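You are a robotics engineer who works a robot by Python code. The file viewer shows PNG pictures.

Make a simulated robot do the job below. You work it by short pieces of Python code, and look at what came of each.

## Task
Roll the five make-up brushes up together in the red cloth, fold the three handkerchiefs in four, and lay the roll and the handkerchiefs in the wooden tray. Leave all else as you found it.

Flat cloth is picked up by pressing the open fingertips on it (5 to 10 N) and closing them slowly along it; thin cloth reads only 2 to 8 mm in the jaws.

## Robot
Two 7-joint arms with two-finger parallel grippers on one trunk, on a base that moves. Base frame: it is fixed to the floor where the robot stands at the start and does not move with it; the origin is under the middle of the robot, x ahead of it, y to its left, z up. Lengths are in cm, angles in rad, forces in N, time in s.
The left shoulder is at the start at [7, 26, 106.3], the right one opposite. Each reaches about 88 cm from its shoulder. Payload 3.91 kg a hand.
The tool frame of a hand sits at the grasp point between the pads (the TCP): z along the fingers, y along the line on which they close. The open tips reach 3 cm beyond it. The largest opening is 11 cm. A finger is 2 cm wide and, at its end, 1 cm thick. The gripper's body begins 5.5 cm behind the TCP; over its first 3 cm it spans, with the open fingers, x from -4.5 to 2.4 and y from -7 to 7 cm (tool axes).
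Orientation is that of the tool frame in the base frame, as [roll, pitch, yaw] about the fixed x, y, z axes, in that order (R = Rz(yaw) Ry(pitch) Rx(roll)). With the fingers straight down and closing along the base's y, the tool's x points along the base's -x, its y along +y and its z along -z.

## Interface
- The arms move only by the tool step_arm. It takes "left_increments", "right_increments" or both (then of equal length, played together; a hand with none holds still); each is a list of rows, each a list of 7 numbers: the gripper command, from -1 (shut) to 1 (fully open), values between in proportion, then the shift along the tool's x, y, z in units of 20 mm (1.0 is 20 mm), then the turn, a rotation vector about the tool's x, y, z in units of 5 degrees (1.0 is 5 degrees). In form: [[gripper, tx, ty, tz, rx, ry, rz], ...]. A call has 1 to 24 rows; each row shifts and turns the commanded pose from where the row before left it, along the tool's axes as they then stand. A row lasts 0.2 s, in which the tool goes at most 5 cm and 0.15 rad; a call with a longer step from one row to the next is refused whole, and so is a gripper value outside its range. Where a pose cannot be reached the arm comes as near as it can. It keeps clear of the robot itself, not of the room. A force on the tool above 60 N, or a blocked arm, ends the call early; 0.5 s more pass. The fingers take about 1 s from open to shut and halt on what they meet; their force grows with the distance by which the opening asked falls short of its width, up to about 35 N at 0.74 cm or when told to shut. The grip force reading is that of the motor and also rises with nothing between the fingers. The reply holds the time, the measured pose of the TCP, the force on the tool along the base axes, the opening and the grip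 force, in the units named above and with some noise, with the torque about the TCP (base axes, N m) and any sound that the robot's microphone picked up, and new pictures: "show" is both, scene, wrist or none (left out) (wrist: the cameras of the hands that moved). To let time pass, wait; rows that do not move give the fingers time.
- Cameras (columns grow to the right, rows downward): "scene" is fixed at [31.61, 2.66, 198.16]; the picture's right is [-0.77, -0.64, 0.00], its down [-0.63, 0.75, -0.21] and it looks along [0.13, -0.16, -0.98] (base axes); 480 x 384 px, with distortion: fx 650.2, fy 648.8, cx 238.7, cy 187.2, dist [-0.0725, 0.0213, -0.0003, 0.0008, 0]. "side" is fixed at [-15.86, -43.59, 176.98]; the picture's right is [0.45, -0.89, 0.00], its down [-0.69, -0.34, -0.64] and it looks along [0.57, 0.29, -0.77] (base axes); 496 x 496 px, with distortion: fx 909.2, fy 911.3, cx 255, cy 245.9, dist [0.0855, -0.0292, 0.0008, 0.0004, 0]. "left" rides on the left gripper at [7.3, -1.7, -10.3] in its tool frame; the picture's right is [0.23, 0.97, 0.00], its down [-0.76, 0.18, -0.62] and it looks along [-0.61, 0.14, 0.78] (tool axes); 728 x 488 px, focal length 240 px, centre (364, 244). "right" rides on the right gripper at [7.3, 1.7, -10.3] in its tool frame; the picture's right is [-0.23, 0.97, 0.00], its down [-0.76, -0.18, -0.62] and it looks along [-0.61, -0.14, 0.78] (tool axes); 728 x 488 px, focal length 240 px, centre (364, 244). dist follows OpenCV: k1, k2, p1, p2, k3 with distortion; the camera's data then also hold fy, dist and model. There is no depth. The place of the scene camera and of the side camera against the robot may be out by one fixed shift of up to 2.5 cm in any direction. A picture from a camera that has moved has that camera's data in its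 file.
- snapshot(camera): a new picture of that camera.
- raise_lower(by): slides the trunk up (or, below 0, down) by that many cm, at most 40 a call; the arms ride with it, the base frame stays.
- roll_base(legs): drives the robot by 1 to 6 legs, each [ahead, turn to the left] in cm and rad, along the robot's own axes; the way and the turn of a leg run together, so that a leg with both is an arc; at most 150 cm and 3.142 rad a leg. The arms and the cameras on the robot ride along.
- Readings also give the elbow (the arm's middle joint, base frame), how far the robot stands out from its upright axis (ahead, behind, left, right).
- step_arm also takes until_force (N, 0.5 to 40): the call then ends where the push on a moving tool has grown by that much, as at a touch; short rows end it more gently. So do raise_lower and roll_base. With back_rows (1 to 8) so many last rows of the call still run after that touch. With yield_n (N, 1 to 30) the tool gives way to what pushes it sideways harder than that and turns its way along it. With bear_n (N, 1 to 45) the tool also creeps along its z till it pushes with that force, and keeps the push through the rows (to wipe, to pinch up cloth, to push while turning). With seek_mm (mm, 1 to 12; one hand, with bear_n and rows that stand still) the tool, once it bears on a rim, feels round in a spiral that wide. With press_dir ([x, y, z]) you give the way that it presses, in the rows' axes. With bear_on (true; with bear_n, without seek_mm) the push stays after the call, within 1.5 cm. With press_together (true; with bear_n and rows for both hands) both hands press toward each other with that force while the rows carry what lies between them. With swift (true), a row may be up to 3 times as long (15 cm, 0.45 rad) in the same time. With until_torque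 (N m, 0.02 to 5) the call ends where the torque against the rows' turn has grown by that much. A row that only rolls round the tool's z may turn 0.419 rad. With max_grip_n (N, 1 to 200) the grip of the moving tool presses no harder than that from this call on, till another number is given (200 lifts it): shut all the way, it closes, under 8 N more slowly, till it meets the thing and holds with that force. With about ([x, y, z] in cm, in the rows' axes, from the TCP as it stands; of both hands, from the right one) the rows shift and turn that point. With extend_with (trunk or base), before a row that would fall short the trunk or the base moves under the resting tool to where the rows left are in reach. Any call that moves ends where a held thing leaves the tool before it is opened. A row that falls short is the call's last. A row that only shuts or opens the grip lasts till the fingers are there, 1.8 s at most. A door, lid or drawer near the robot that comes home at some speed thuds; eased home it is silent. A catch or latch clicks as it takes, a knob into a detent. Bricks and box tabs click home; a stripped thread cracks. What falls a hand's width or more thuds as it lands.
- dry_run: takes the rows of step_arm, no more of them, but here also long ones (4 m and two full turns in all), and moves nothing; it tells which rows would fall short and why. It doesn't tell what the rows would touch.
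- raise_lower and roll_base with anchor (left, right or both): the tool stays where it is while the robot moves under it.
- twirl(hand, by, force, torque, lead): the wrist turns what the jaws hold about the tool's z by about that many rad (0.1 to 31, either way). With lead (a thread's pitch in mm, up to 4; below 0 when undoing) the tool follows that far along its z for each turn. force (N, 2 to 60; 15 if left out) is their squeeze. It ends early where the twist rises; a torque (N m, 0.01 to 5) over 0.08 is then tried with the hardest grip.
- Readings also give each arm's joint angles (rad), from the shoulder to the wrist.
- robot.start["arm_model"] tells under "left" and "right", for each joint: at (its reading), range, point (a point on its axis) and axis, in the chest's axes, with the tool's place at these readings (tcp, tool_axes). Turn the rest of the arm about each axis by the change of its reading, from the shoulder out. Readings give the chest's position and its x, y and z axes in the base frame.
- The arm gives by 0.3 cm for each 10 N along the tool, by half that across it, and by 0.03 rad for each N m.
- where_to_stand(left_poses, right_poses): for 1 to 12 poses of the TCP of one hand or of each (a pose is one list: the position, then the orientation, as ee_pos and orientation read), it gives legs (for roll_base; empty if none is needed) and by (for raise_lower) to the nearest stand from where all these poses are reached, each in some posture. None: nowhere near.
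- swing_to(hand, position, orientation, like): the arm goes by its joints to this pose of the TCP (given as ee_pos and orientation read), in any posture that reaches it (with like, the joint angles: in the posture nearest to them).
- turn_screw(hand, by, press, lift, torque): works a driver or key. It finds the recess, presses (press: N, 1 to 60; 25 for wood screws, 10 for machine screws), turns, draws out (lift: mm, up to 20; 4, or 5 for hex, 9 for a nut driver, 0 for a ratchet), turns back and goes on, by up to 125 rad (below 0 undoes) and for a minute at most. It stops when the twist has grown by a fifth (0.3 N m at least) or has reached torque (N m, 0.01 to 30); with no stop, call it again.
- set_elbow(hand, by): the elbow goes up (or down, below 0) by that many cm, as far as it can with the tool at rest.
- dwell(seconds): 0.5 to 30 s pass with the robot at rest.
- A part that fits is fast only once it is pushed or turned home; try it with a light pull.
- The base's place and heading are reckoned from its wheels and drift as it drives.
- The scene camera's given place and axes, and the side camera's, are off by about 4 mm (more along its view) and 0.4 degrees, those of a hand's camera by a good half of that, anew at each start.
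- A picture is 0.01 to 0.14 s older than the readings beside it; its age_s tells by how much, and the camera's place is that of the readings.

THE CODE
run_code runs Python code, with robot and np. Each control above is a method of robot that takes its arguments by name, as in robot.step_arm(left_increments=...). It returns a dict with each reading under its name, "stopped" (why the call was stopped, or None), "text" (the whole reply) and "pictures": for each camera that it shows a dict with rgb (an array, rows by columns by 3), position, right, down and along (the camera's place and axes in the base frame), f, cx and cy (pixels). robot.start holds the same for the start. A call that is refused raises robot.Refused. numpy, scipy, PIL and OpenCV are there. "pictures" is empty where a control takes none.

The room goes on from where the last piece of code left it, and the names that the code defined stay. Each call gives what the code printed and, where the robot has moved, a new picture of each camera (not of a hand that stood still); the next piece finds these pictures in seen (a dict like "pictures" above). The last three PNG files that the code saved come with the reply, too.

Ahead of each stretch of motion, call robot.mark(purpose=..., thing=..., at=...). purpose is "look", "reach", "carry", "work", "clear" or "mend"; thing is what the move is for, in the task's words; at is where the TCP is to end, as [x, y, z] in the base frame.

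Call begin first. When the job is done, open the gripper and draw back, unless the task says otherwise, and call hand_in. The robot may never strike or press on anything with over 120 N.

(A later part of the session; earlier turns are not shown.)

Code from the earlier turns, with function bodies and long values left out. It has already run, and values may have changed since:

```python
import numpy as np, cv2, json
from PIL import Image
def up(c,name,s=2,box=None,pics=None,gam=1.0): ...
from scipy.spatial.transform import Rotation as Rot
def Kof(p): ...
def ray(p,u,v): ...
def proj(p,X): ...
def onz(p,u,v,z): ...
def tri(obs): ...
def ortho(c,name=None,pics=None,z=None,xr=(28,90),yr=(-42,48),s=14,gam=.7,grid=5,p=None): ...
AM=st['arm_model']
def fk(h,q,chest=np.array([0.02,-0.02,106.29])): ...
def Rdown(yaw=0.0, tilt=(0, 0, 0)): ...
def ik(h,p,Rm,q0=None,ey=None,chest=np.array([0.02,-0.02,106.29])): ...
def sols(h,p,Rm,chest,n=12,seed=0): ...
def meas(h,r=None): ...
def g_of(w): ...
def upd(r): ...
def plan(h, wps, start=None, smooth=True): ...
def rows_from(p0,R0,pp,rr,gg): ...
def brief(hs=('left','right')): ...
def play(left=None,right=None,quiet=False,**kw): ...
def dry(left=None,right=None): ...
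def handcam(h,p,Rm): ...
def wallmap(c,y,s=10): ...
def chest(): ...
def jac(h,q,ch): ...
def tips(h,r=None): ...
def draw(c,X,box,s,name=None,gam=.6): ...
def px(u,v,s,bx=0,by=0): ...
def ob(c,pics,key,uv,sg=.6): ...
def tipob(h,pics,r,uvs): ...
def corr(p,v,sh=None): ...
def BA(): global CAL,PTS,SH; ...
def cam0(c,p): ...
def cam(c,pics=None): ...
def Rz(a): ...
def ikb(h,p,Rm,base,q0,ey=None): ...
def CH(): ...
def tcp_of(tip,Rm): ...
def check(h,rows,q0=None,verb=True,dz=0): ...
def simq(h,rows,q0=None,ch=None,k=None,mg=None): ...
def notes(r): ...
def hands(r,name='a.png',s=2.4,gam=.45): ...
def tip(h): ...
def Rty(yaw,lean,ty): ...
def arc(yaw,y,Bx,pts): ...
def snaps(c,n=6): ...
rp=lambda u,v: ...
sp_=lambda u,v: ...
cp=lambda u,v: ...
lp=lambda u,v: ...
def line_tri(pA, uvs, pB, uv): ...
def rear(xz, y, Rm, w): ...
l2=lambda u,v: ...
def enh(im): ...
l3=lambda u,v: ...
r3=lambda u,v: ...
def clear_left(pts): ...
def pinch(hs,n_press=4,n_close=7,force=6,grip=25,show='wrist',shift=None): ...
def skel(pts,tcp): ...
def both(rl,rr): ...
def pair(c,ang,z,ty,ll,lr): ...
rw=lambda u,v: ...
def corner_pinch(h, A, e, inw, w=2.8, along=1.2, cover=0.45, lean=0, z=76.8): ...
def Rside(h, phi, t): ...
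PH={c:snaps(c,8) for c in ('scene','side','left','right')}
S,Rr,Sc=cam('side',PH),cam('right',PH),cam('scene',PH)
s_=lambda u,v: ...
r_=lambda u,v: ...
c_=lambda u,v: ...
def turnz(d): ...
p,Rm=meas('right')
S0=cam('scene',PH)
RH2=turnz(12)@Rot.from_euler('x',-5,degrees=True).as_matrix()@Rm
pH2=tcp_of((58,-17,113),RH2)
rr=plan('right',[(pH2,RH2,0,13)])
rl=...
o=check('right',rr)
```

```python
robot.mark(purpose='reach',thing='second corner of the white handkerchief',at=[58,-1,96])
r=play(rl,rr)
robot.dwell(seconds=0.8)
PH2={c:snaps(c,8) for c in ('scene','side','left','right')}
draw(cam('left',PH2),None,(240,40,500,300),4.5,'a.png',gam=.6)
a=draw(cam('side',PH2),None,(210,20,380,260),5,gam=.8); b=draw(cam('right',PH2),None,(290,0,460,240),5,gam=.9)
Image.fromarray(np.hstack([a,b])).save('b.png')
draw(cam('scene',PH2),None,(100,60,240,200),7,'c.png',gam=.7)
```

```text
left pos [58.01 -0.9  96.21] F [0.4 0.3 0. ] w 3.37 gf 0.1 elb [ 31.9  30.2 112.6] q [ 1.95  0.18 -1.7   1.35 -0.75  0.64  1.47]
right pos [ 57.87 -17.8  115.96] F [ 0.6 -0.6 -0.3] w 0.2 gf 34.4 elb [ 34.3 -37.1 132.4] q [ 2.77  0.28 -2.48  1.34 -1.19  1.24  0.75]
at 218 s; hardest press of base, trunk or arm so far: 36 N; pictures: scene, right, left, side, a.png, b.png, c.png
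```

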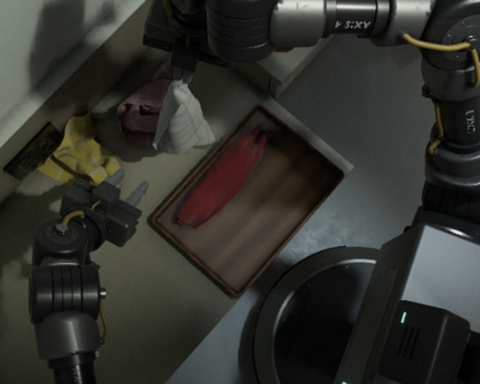

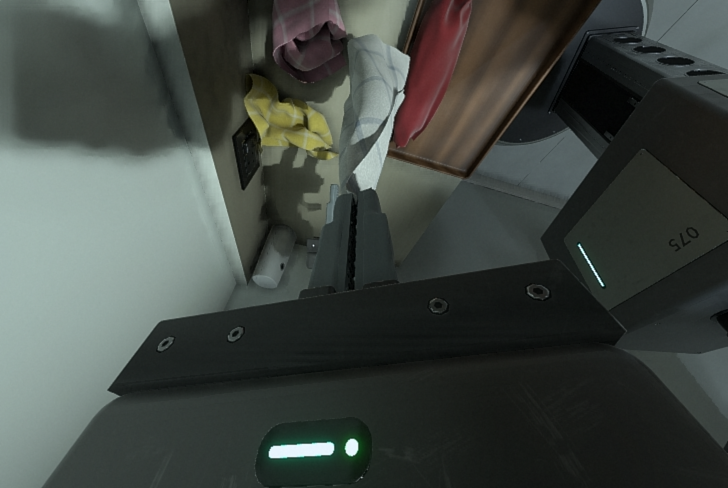

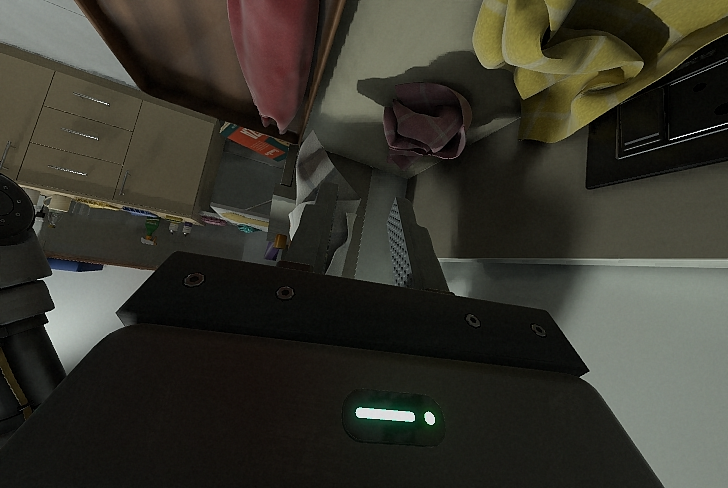

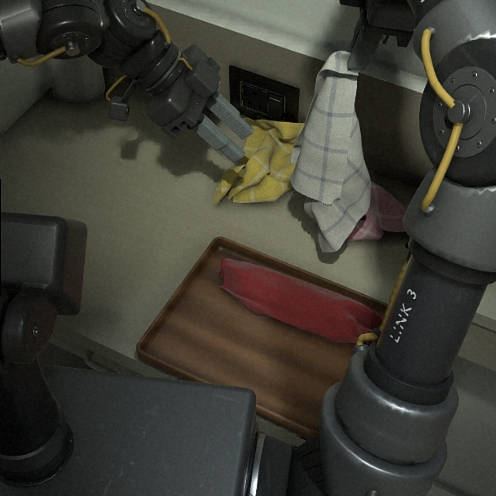

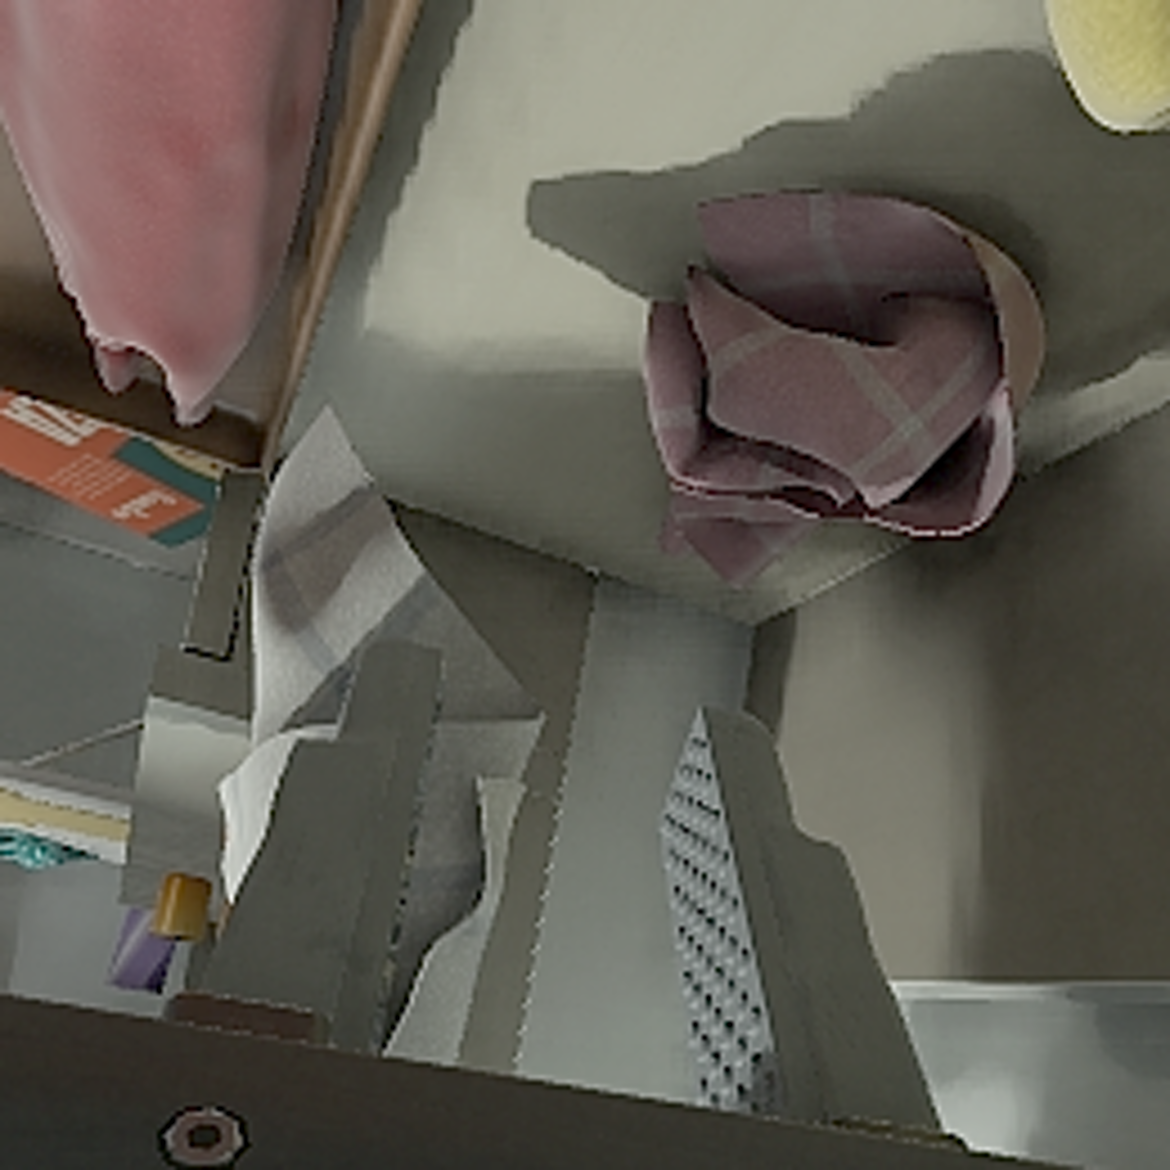

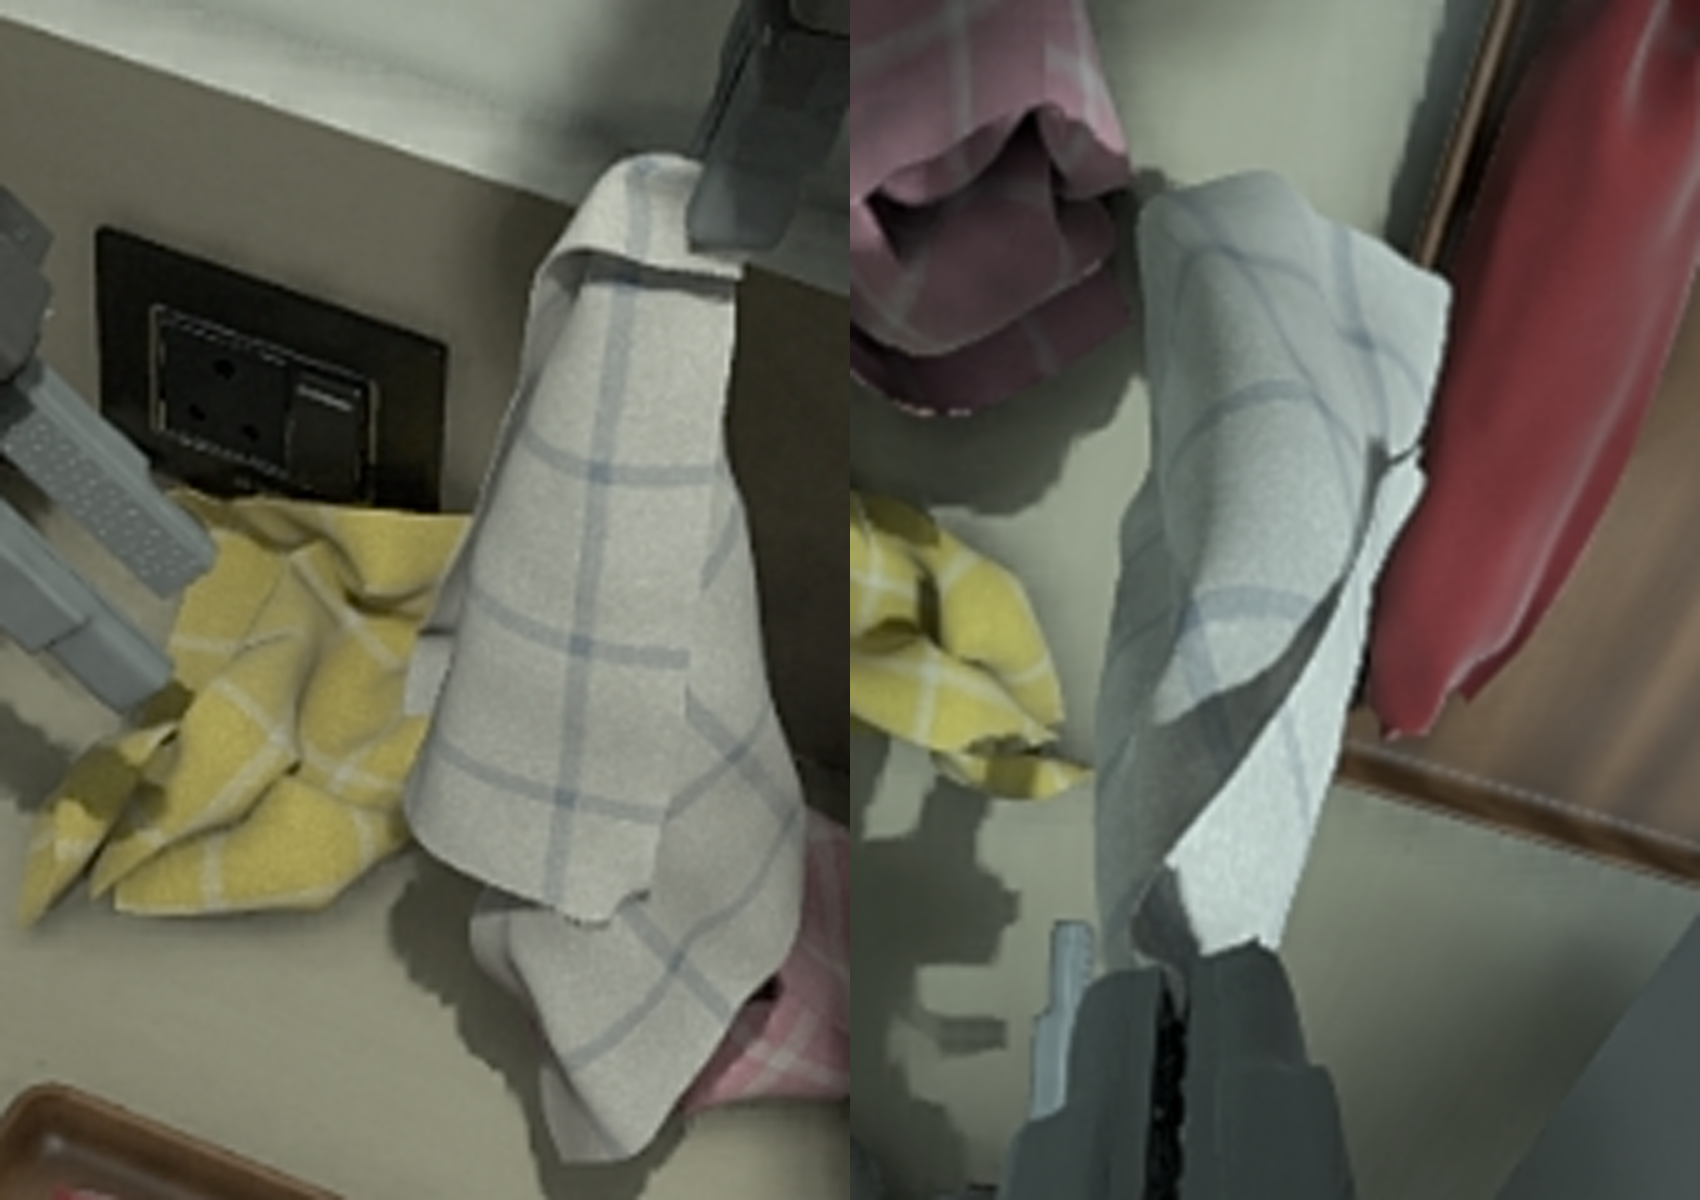

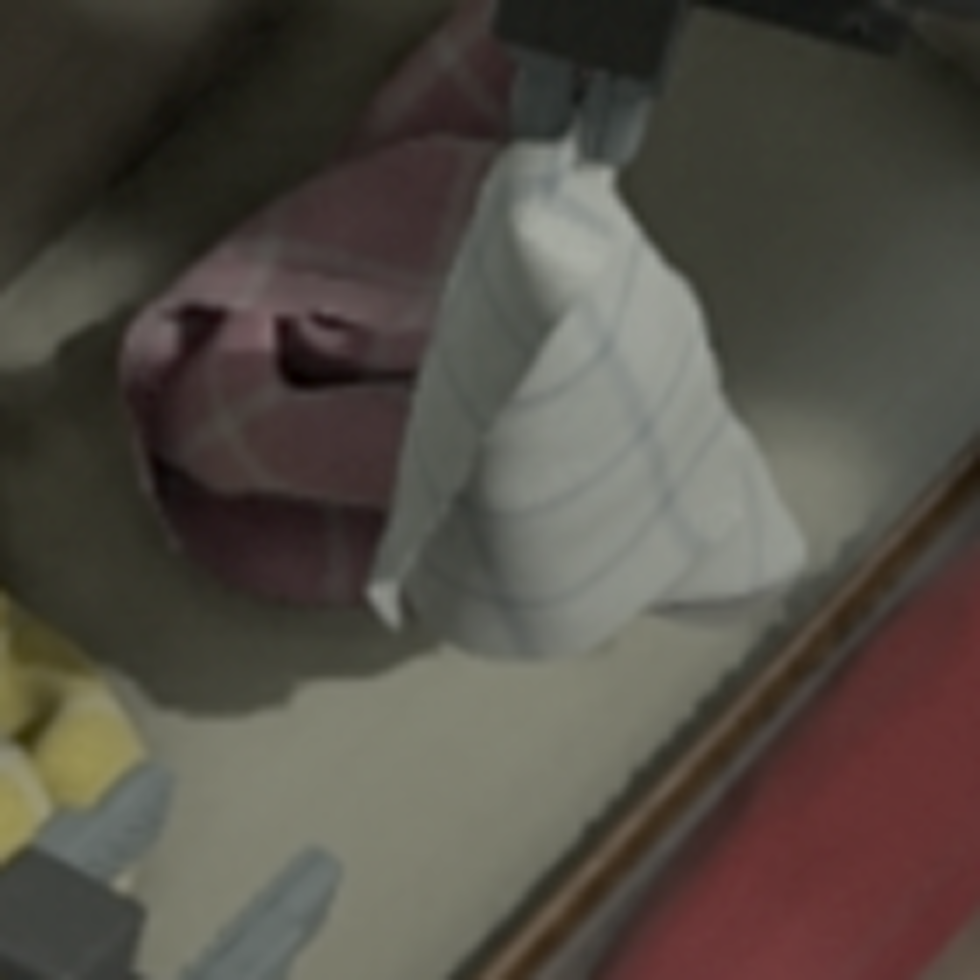

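```python
S,Rr,Sc,L=[cam(k,PH2) for k in('side','right','scene','left')]
s_=lambda u,v:(S,*px(u,v,5,210,20)); r_=lambda u,v:(Rr,*px(u-850,v,5,290,0)); c_=lambda u,v:(Sc,*px(u,v,7,100,60)); l_=lambda u,v:(L,*px(u,v,4.5,240,40))
print('tip R',tip('right'),'tip L',tip('left'))
for nm,o in dict(B1=[l_(478,778),s_(405,715),c_(398,628)],B1b=[l_(478,778),c_(398,628)],B2=[l_(525,785),c_(370,590)],B2s=[l_(525,785),s_(420,632),c_(370,590)],
   f=[l_(545,718),r_(1143,205)],C=[l_(330,405),s_(560,1160)],lobe=[s_(408,825),c_(520,658)],e1=[l_(478,910),s_(420,632)],e2=[l_(430,950),c_(470,490)]).items(): print(nm,tri(o))
def epi(c2,obs,zs):
    return np.array([onz(*obs,z) for z in zs])
a=draw(L,None,(290,170,390,290),10,gam=.6)
b=draw(S,None,(270,110,330,200),1200/90,gam=.7)
Image.fromarray(np.hstack([a,b[:1200]])).save('a.png')
```

```text
tip R [ 57.98 -17.08 113.05] tip L [58.46 -2.97 94.09]
B1 (array([59.4 , -9.44, 93.26]), [0.11, 0.13, 0.1])
B1b (array([59.34, -9.35, 93.26]), [0.07, 0.07])
B2 (array([60.47, -9.65, 93.09]), [0.12, 0.12])
B2s (array([60.63, -9.29, 93.84]), [0.78, 0.98, 0.35])
f (array([ 62.96, -18.67,  88.58]), [0.52, 0.52])
C (array([ 55.6 , -16.19,  83.  ]), [0.03, 0.03])
lobe (array([ 56.97, -10.81,  92.18]), [0.01, 0.01])
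e1 (array([59.89, -9.66, 95.85]), [0.1, 0.1])
e2 (array([ 59.58, -12.49,  96.49]), [0.13, 0.13])
at 218 s; hardest press of base, trunk or arm so far: 36 N; pictures: a.png
```

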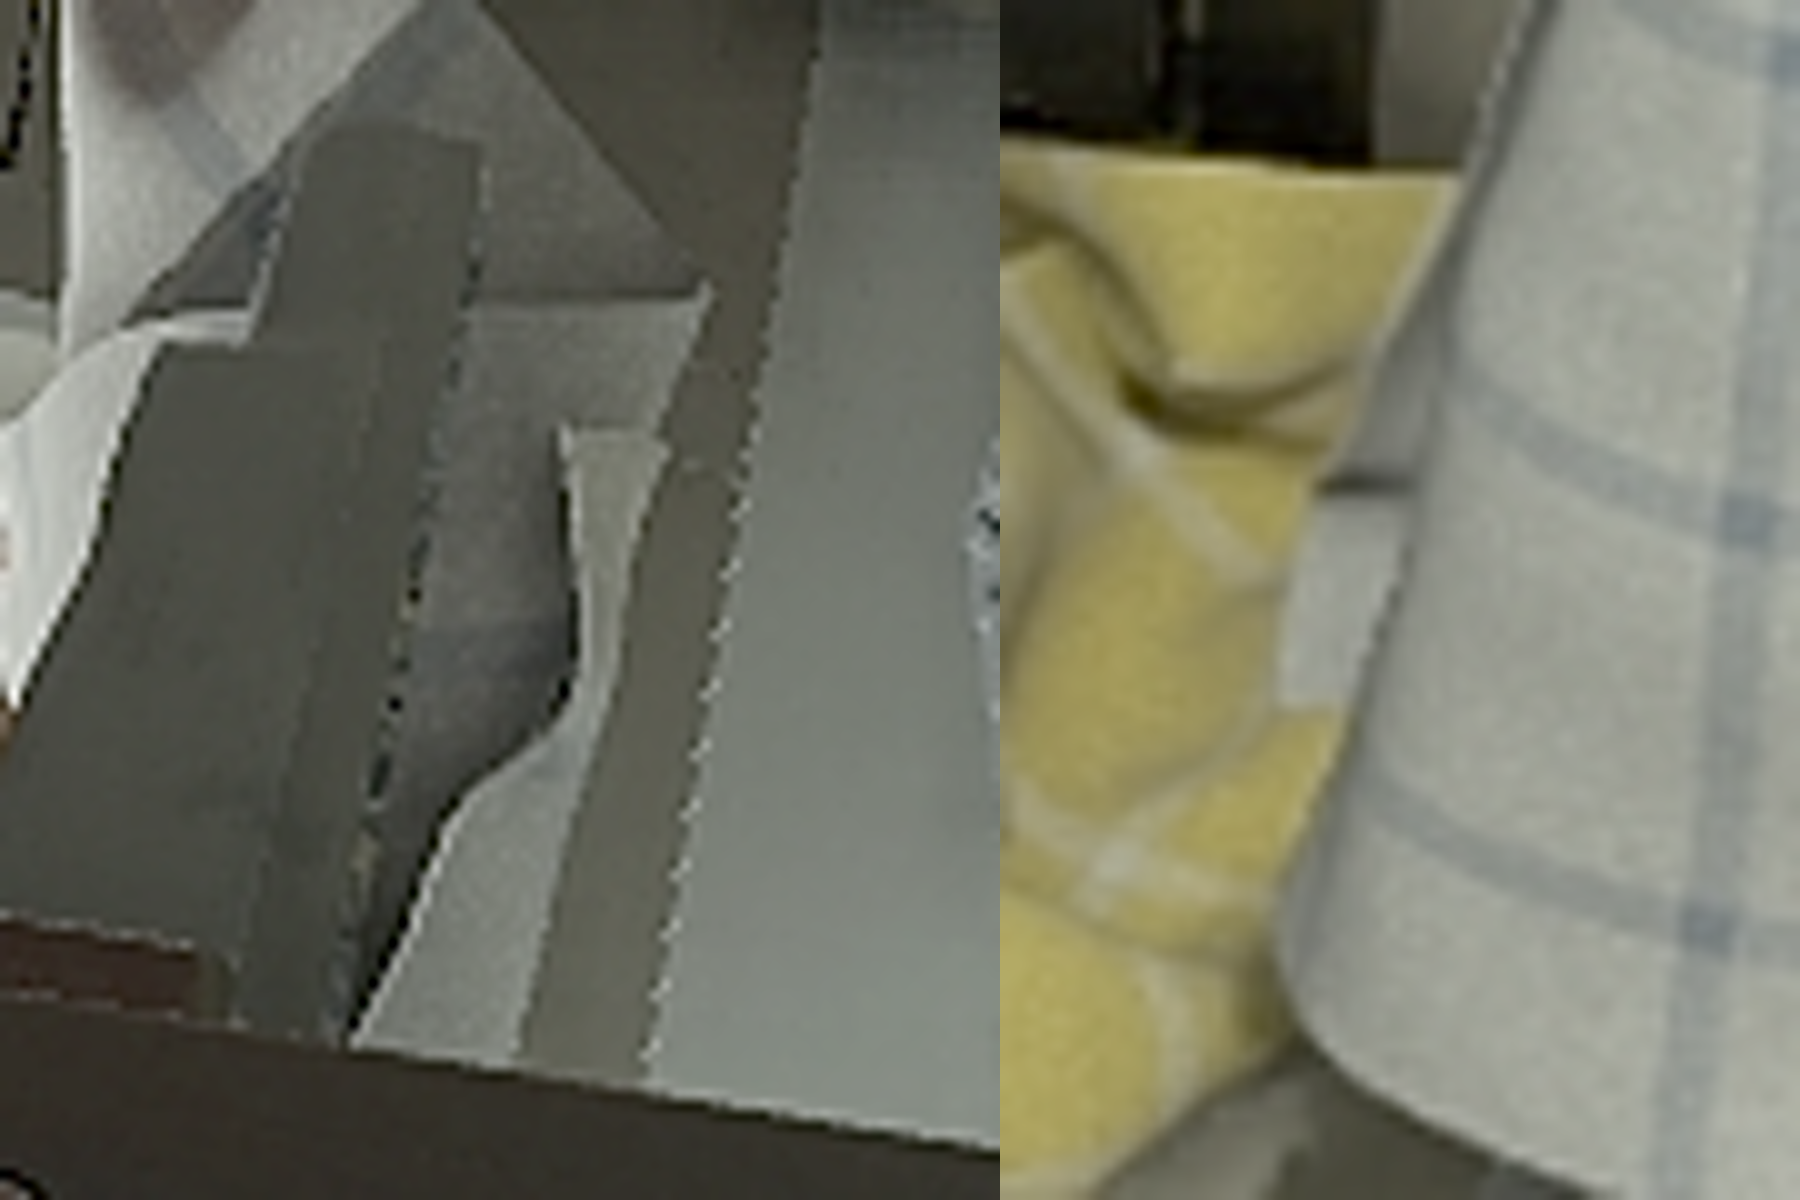

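```python
RL=Rside('left',-76,52)
T=np.array([60.6,-11.9,92.5]);d=np.array([np.cos(np.radians(-76)),np.sin(np.radians(-76)),0])
rl=plan('left',[(tcp_of(T-4*d+[0,0,.4],RL),RL,2.6,5),(tcp_of(T,RL),RL,2.6,5)])
if both(rl,None):
    robot.mark(purpose='reach',thing='second corner of the white handkerchief',at=[float(x) for x in tcp_of(T,RL)])
    r=play(rl,None)
    P1={c:snaps(c,5) for c in ('scene','side','left')}
    a=draw(cam('left',P1),None,(280,120,440,300),5,gam=.6)
    b=draw(cam('scene',P1),None,(120,110,200,200),10,gam=.7)
    Image.fromarray(np.hstack([a,b])).save('a.png')
    draw(cam('side',P1),None,(240,100,350,220),8,'b.png',gam=.7)
```

```text
left: end elbow [ 34.9   25.59 108.88] q [ 1.84  0.04 -1.63  1.29 -0.64  0.5   1.53] err 0.00 elbow ymax/xmax 30.5/34.9 gaps wall/dryer [4.42 2.24]
arm-arm min 28.2 end 28.2
dry: every row is in reach
left pos [60.05 -9.66 94.3 ] F [ 0.5  0.1 -0.1] w 2.54 gf 0.1 elb [ 34.9  25.6 109. ] q [ 1.85  0.04 -1.65  1.29 -0.63  0.5   1.54]
at 221 s; hardest press of base, trunk or arm so far: 36 N; pictures: scene, left, side, a.png, b.png
```

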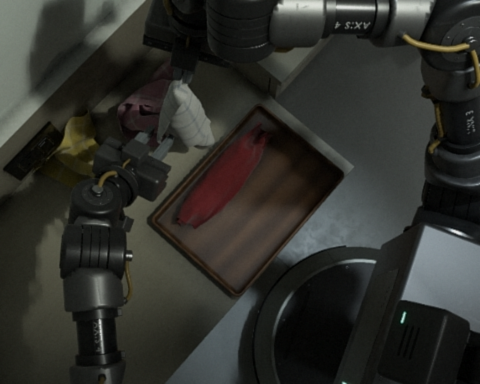

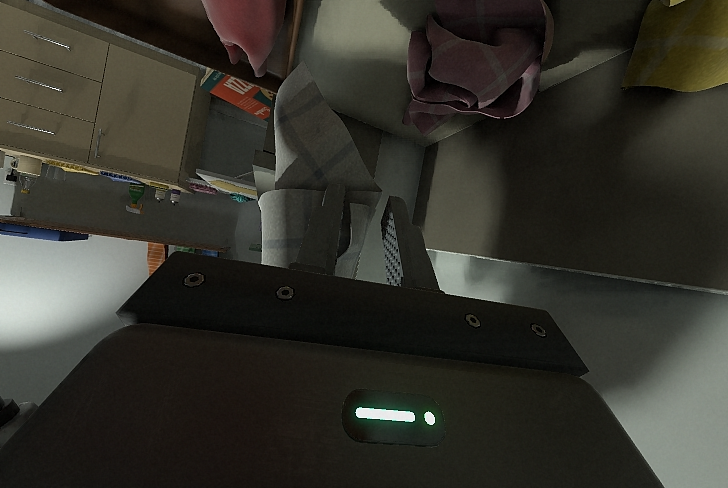

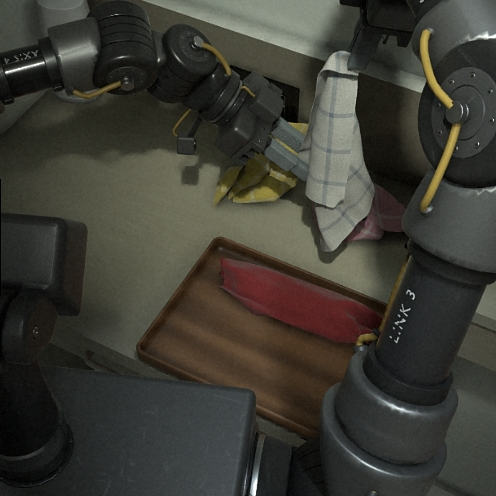

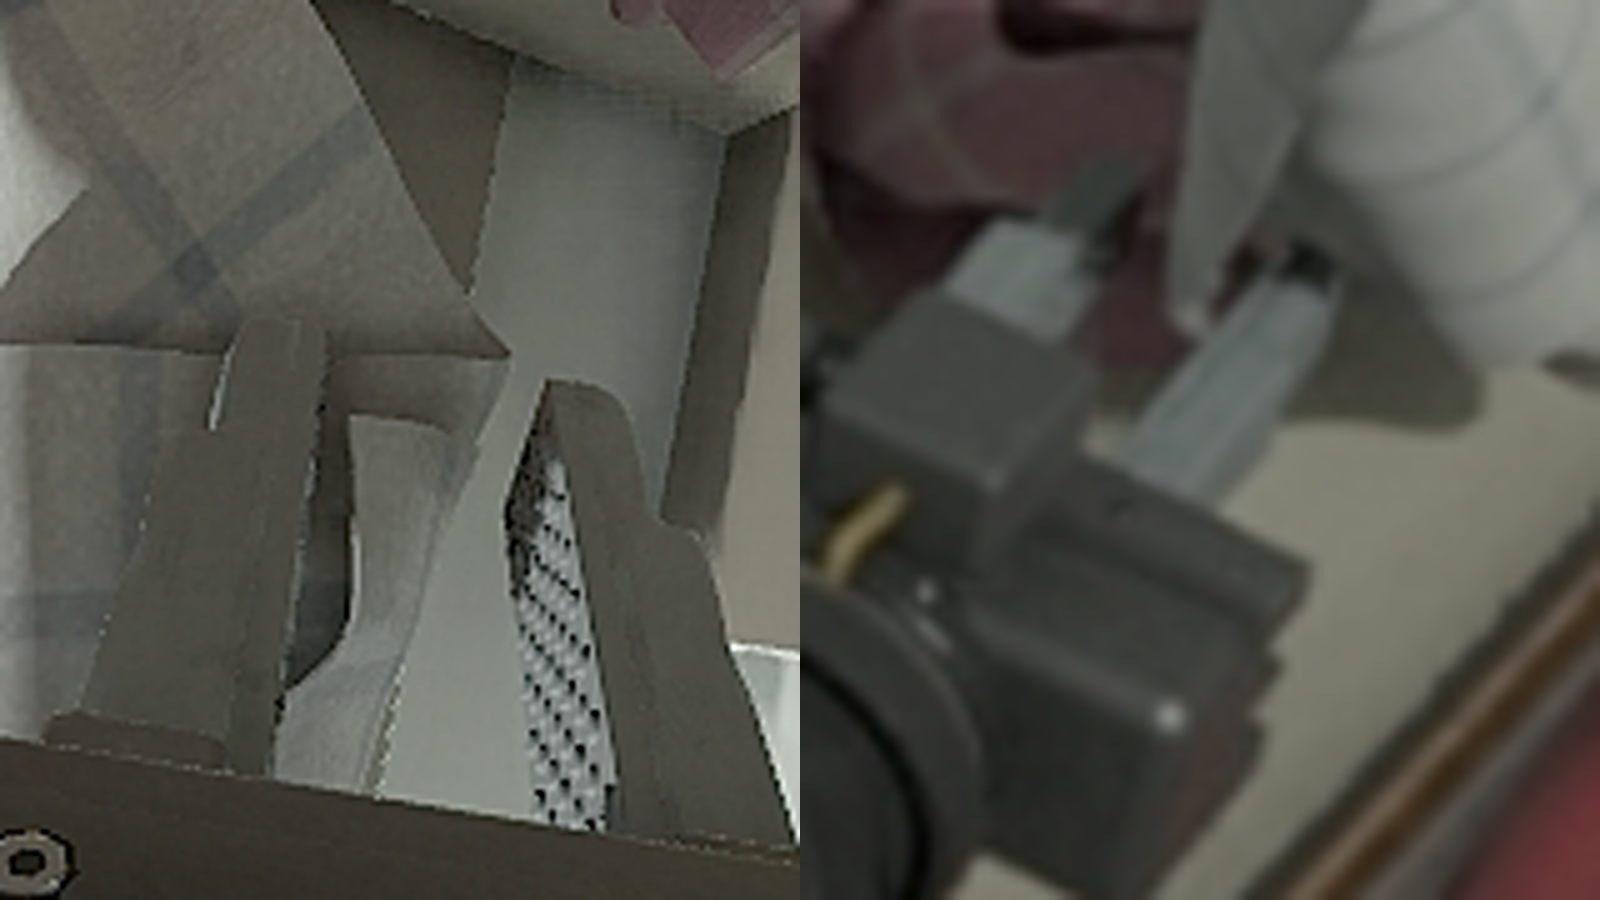

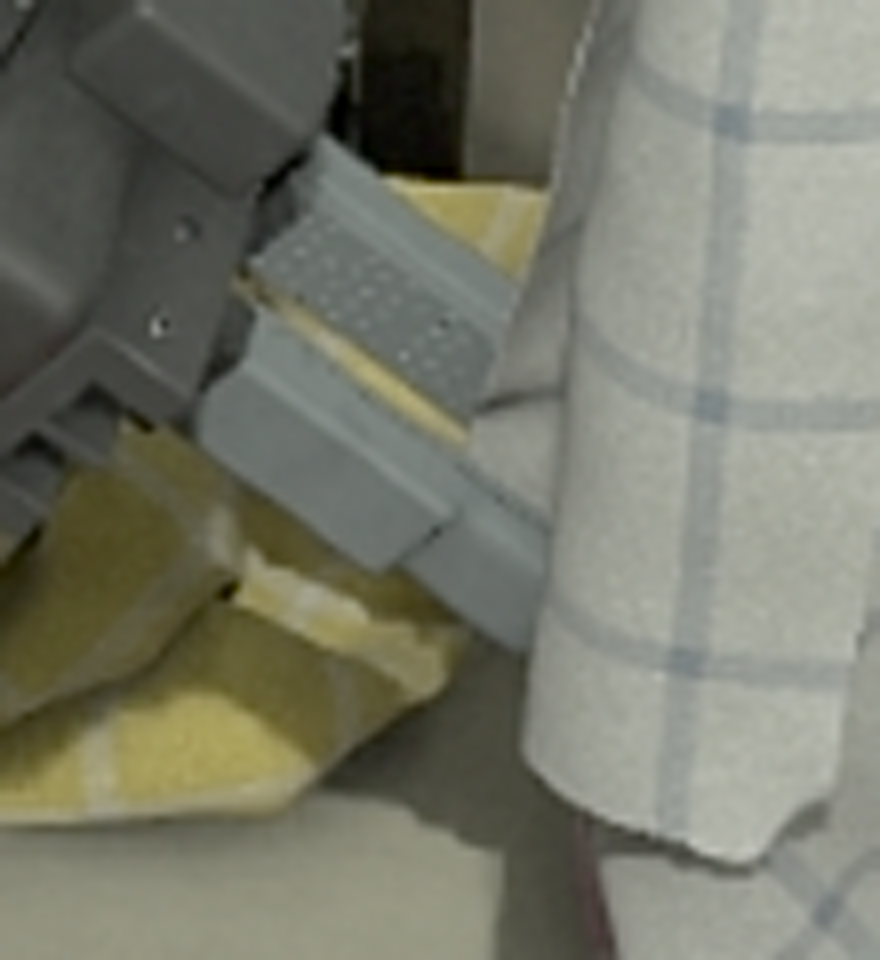

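```python
S,Sc,L=[cam(k,P1) for k in('side','scene','left')]
l_=lambda u,v:(L,*px(u,v,5,280,120)); c_=lambda u,v:(Sc,*px(u-800,v,10,120,110)); s_=lambda u,v:(S,*px(u,v,8,240,100))
p,Rm=meas('left')
for nm,o in dict(B=[l_(350,415),c_(1200,335)],B2=[l_(448,432),c_(1170,305)],e1=[l_(345,645),s_(478,408)]).items():
    X,e=tri(o);print(nm,X,e,'tool',(Rm.T@(X-p)).round(2))
```

```text
B [ 59.59 -10.59  92.88] [0.25, 0.25] tool [ 0.63 -0.67  1.5 ]
B2 [ 60.57 -10.62  92.75] [0.03, 0.03] tool [0.57 0.27 1.79]
e1 [ 59.82 -10.52  95.44] [0.12, 0.12] tool [-1.38 -0.43 -0.09]
at 221 s; hardest press of base, trunk or arm so far: 36 N; pictures: none, as the robot has not moved
```

```python
p,Rm=meas('left')
rl=plan('left',[(p+Rm@np.array([0.15,0.15,1.2]),None,2.4,3),(None,None,0,4),(None,None,0,2)],smooth=False)
robot.mark(purpose='reach',thing='second corner of the white handkerchief',at=[float(x) for x in p+Rm@np.array([0.15,0.15,1.2])])
r=play(rl,None,max_grip_n=30)
P1={c:snaps(c,5) for c in ('scene','side','left')}
a=draw(cam('left',P1),None,(280,120,440,300),5,gam=.6)
b=draw(cam('scene',P1),None,(120,110,200,200),10,gam=.7)
Image.fromarray(np.hstack([a,b])).save('a.png')
```

```text
left pos [ 60.37 -10.52  93.41] F [0.  0.1 0.3] w 0.2 gf 27.5 elb [ 35.3  24.7 108.4] q [ 1.83  0.02 -1.65  1.26 -0.62  0.5   1.54]
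at 229 s; hardest press of base, trunk or arm so far: 36 N; pictures: scene, left, side, a.png
```

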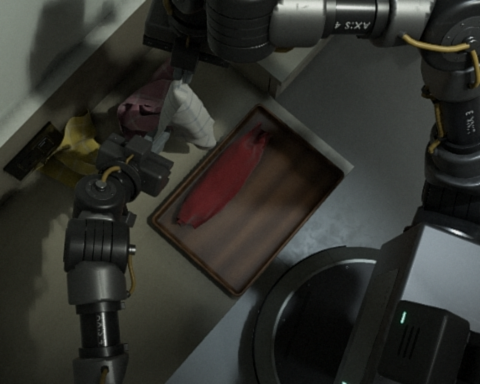

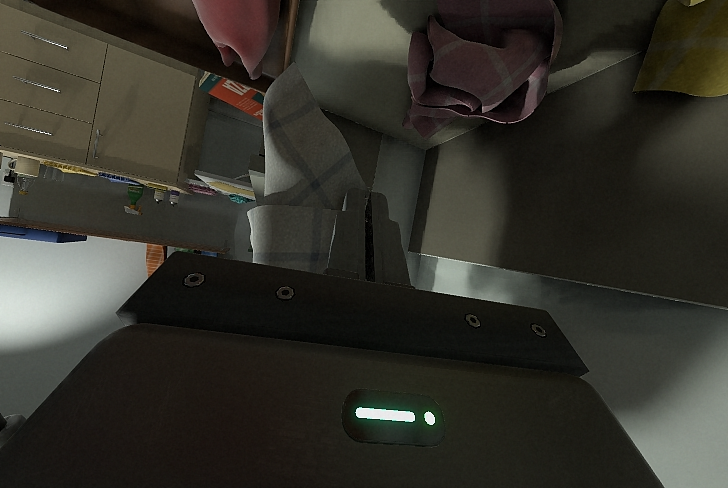

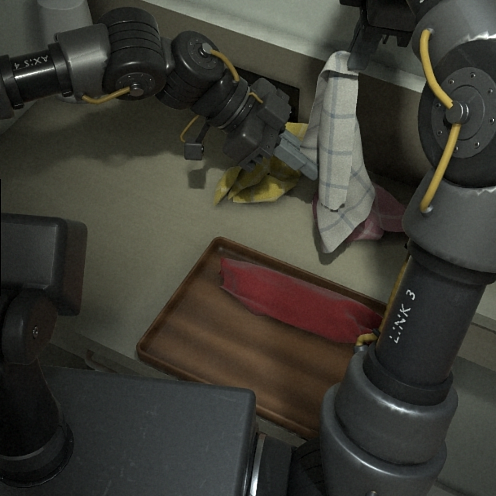

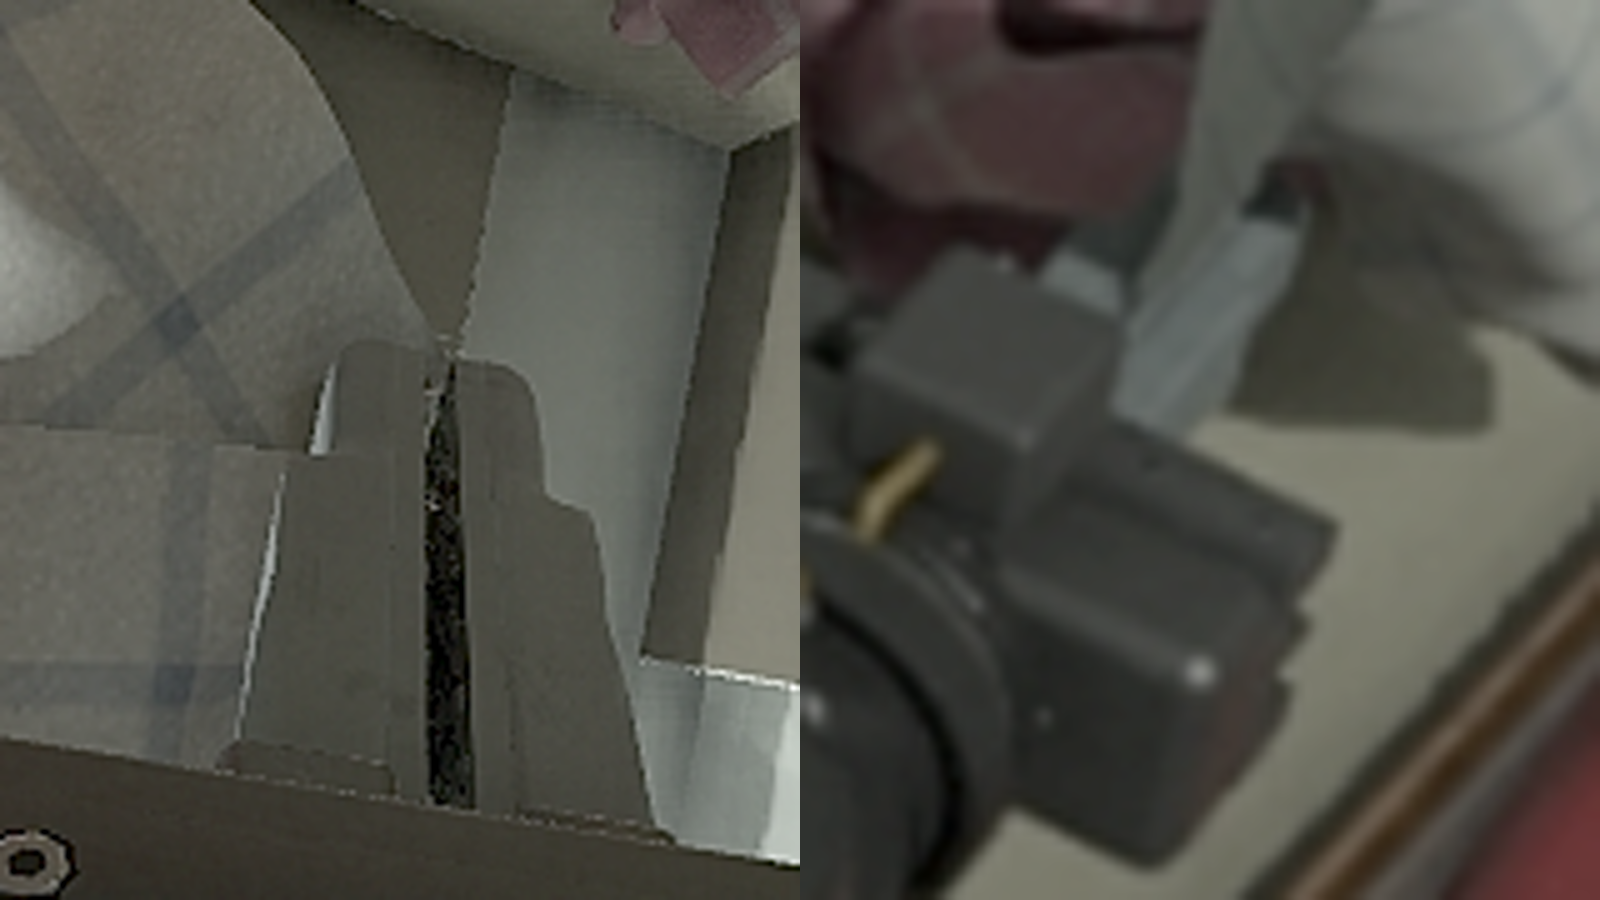

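```python
print(np.array(AM['right']['range']).round(2).T)
def tips_of(h,rows):
    p,Rm=meas(h);o=[]
    for row in rows:
        p=p+Rm@(np.array(row[1:4])*2);Rm=Rm@Rot.from_rotvec(np.radians(np.array(row[4:])*5)).as_matrix();o.append(p+3*Rm[:,2])
    return np.array(o)
def W(T,Rm,w,n): return (tcp_of(T,Rm),Rm,w,n)
print('now',np.linalg.norm(tip('left')-tip('right')))
RL1=Rside('left',-82,28);RL2=Rdown(-90,(5,-8,0))
RR1=Rdown(140,(14,-4,0));RR2=Rdown(168,(12,-6,0))
rl=plan('left',[W((56.5,2,99),RL1,0,8),W((52,15,110),RL2,0,9)])
rr=plan('right',[W((55.5,-11,110),RR1,0,8),W((52,-2,105),RR2,0,9)])
print(np.linalg.norm(tips_of('left',rl)-tips_of('right',rr),axis=1).round(1))
both(rl,rr)
```

```text
[[-1.15 -0.4  -2.57  0.03 -1.47 -2.01 -3.  ]
 [ 2.97  2.57  2.57  2.51  1.47  2.01  3.  ]]
now 22.09688966865181
[22.  21.4 20.6 19.7 18.8 18.1 17.5 17.1 16.6 16.1 15.7 15.7 15.9 16.3 16.9 17.4 17.7]
left: end elbow [ 20.93  13.62 130.33] q [ 2.66 -0.18 -2.55  1.1  -1.06  1.28  0.78] err 0.00 elbow ymax/xmax 25.2/35.1 gaps wall/dryer [9.66 3.68]
right: end elbow [ 37.87 -31.7  130.32] q [ 2.6   0.2  -2.05  1.59 -1.05  0.86  0.46] err 0.00 elbow ymax/xmax -31.7/38.1
arm-arm min 16.3 end 16.3
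dry: every row is in reach
at 229 s; hardest press of base, trunk or arm so far: 36 N; pictures: scene, side
```

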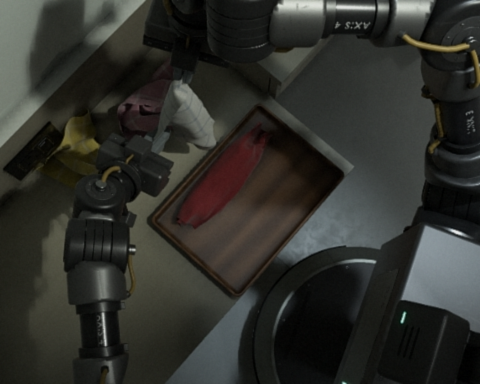

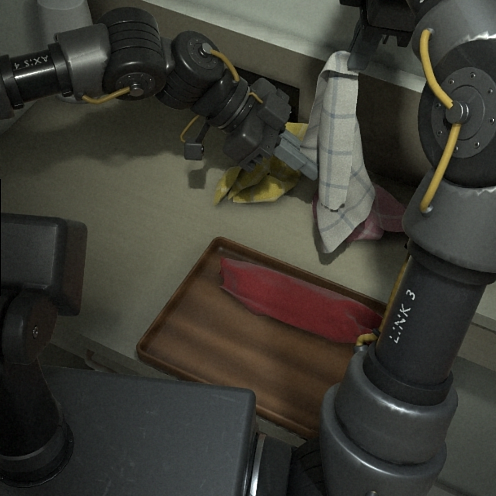

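```python
rl=plan('left',[W((56.5,2.5,99),RL1,0,8),W((52,16,109),RL2,0,9)])
rr=plan('right',[W((55.5,-12,111),RR1,0,8),W((52,-3.5,108),RR2,0,9)])
print(np.linalg.norm(tips_of('left',rl)-tips_of('right',rr),axis=1).round(1))
if both(rl,rr):
    robot.mark(purpose='work',thing='white handkerchief, opened out between both hands',at=[52,16,112])
    r=play(rl,rr)
    robot.dwell(seconds=0.6)
    P1={c:snaps(c,5) for c in ('scene','side','left','right')}
    draw(cam('side',P1),None,(40,0,300,260),4.5,'a.png',gam=.7)
    hands({'pictures':P1},'b.png',gam=.7)
```

```text
[22.  21.5 20.9 20.2 19.6 19.2 19.  18.8 18.7 18.5 18.3 18.3 18.4 18.6 19.  19.3 19.5]
left: end elbow [ 21.1   14.97 130.25] q [ 2.64 -0.14 -2.51  1.13 -1.09  1.23  0.77] err 0.00 elbow ymax/xmax 25.4/35.1 gaps wall/dryer [9.45 3.58]
right: end elbow [ 36.44 -32.34 131.27] q [ 2.65  0.2  -2.07  1.53 -1.11  0.94  0.38] err 0.00 elbow ymax/xmax -32.3/36.7
arm-arm min 17.9 end 17.9
dry: every row is in reach
left pos [ 51.59  15.87 111.96] F [0.1 0.5 0.3] w 0.2 gf 28.1 elb [ 20.4  15.  130.7] q [ 2.66 -0.14 -2.55  1.17 -0.97  1.23  0.86]
right pos [ 51.71  -4.05 110.93] F [ 0.5 -0.5  0. ] w 0.2 gf 34.7 elb [ 36.1 -32.4 131.4] q [ 2.66  0.2  -2.09  1.54 -1.07  0.94  0.39]
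at 234 s; hardest press of base, trunk or arm so far: 36 N; pictures: scene, right, left, side, a.png, b.png
```

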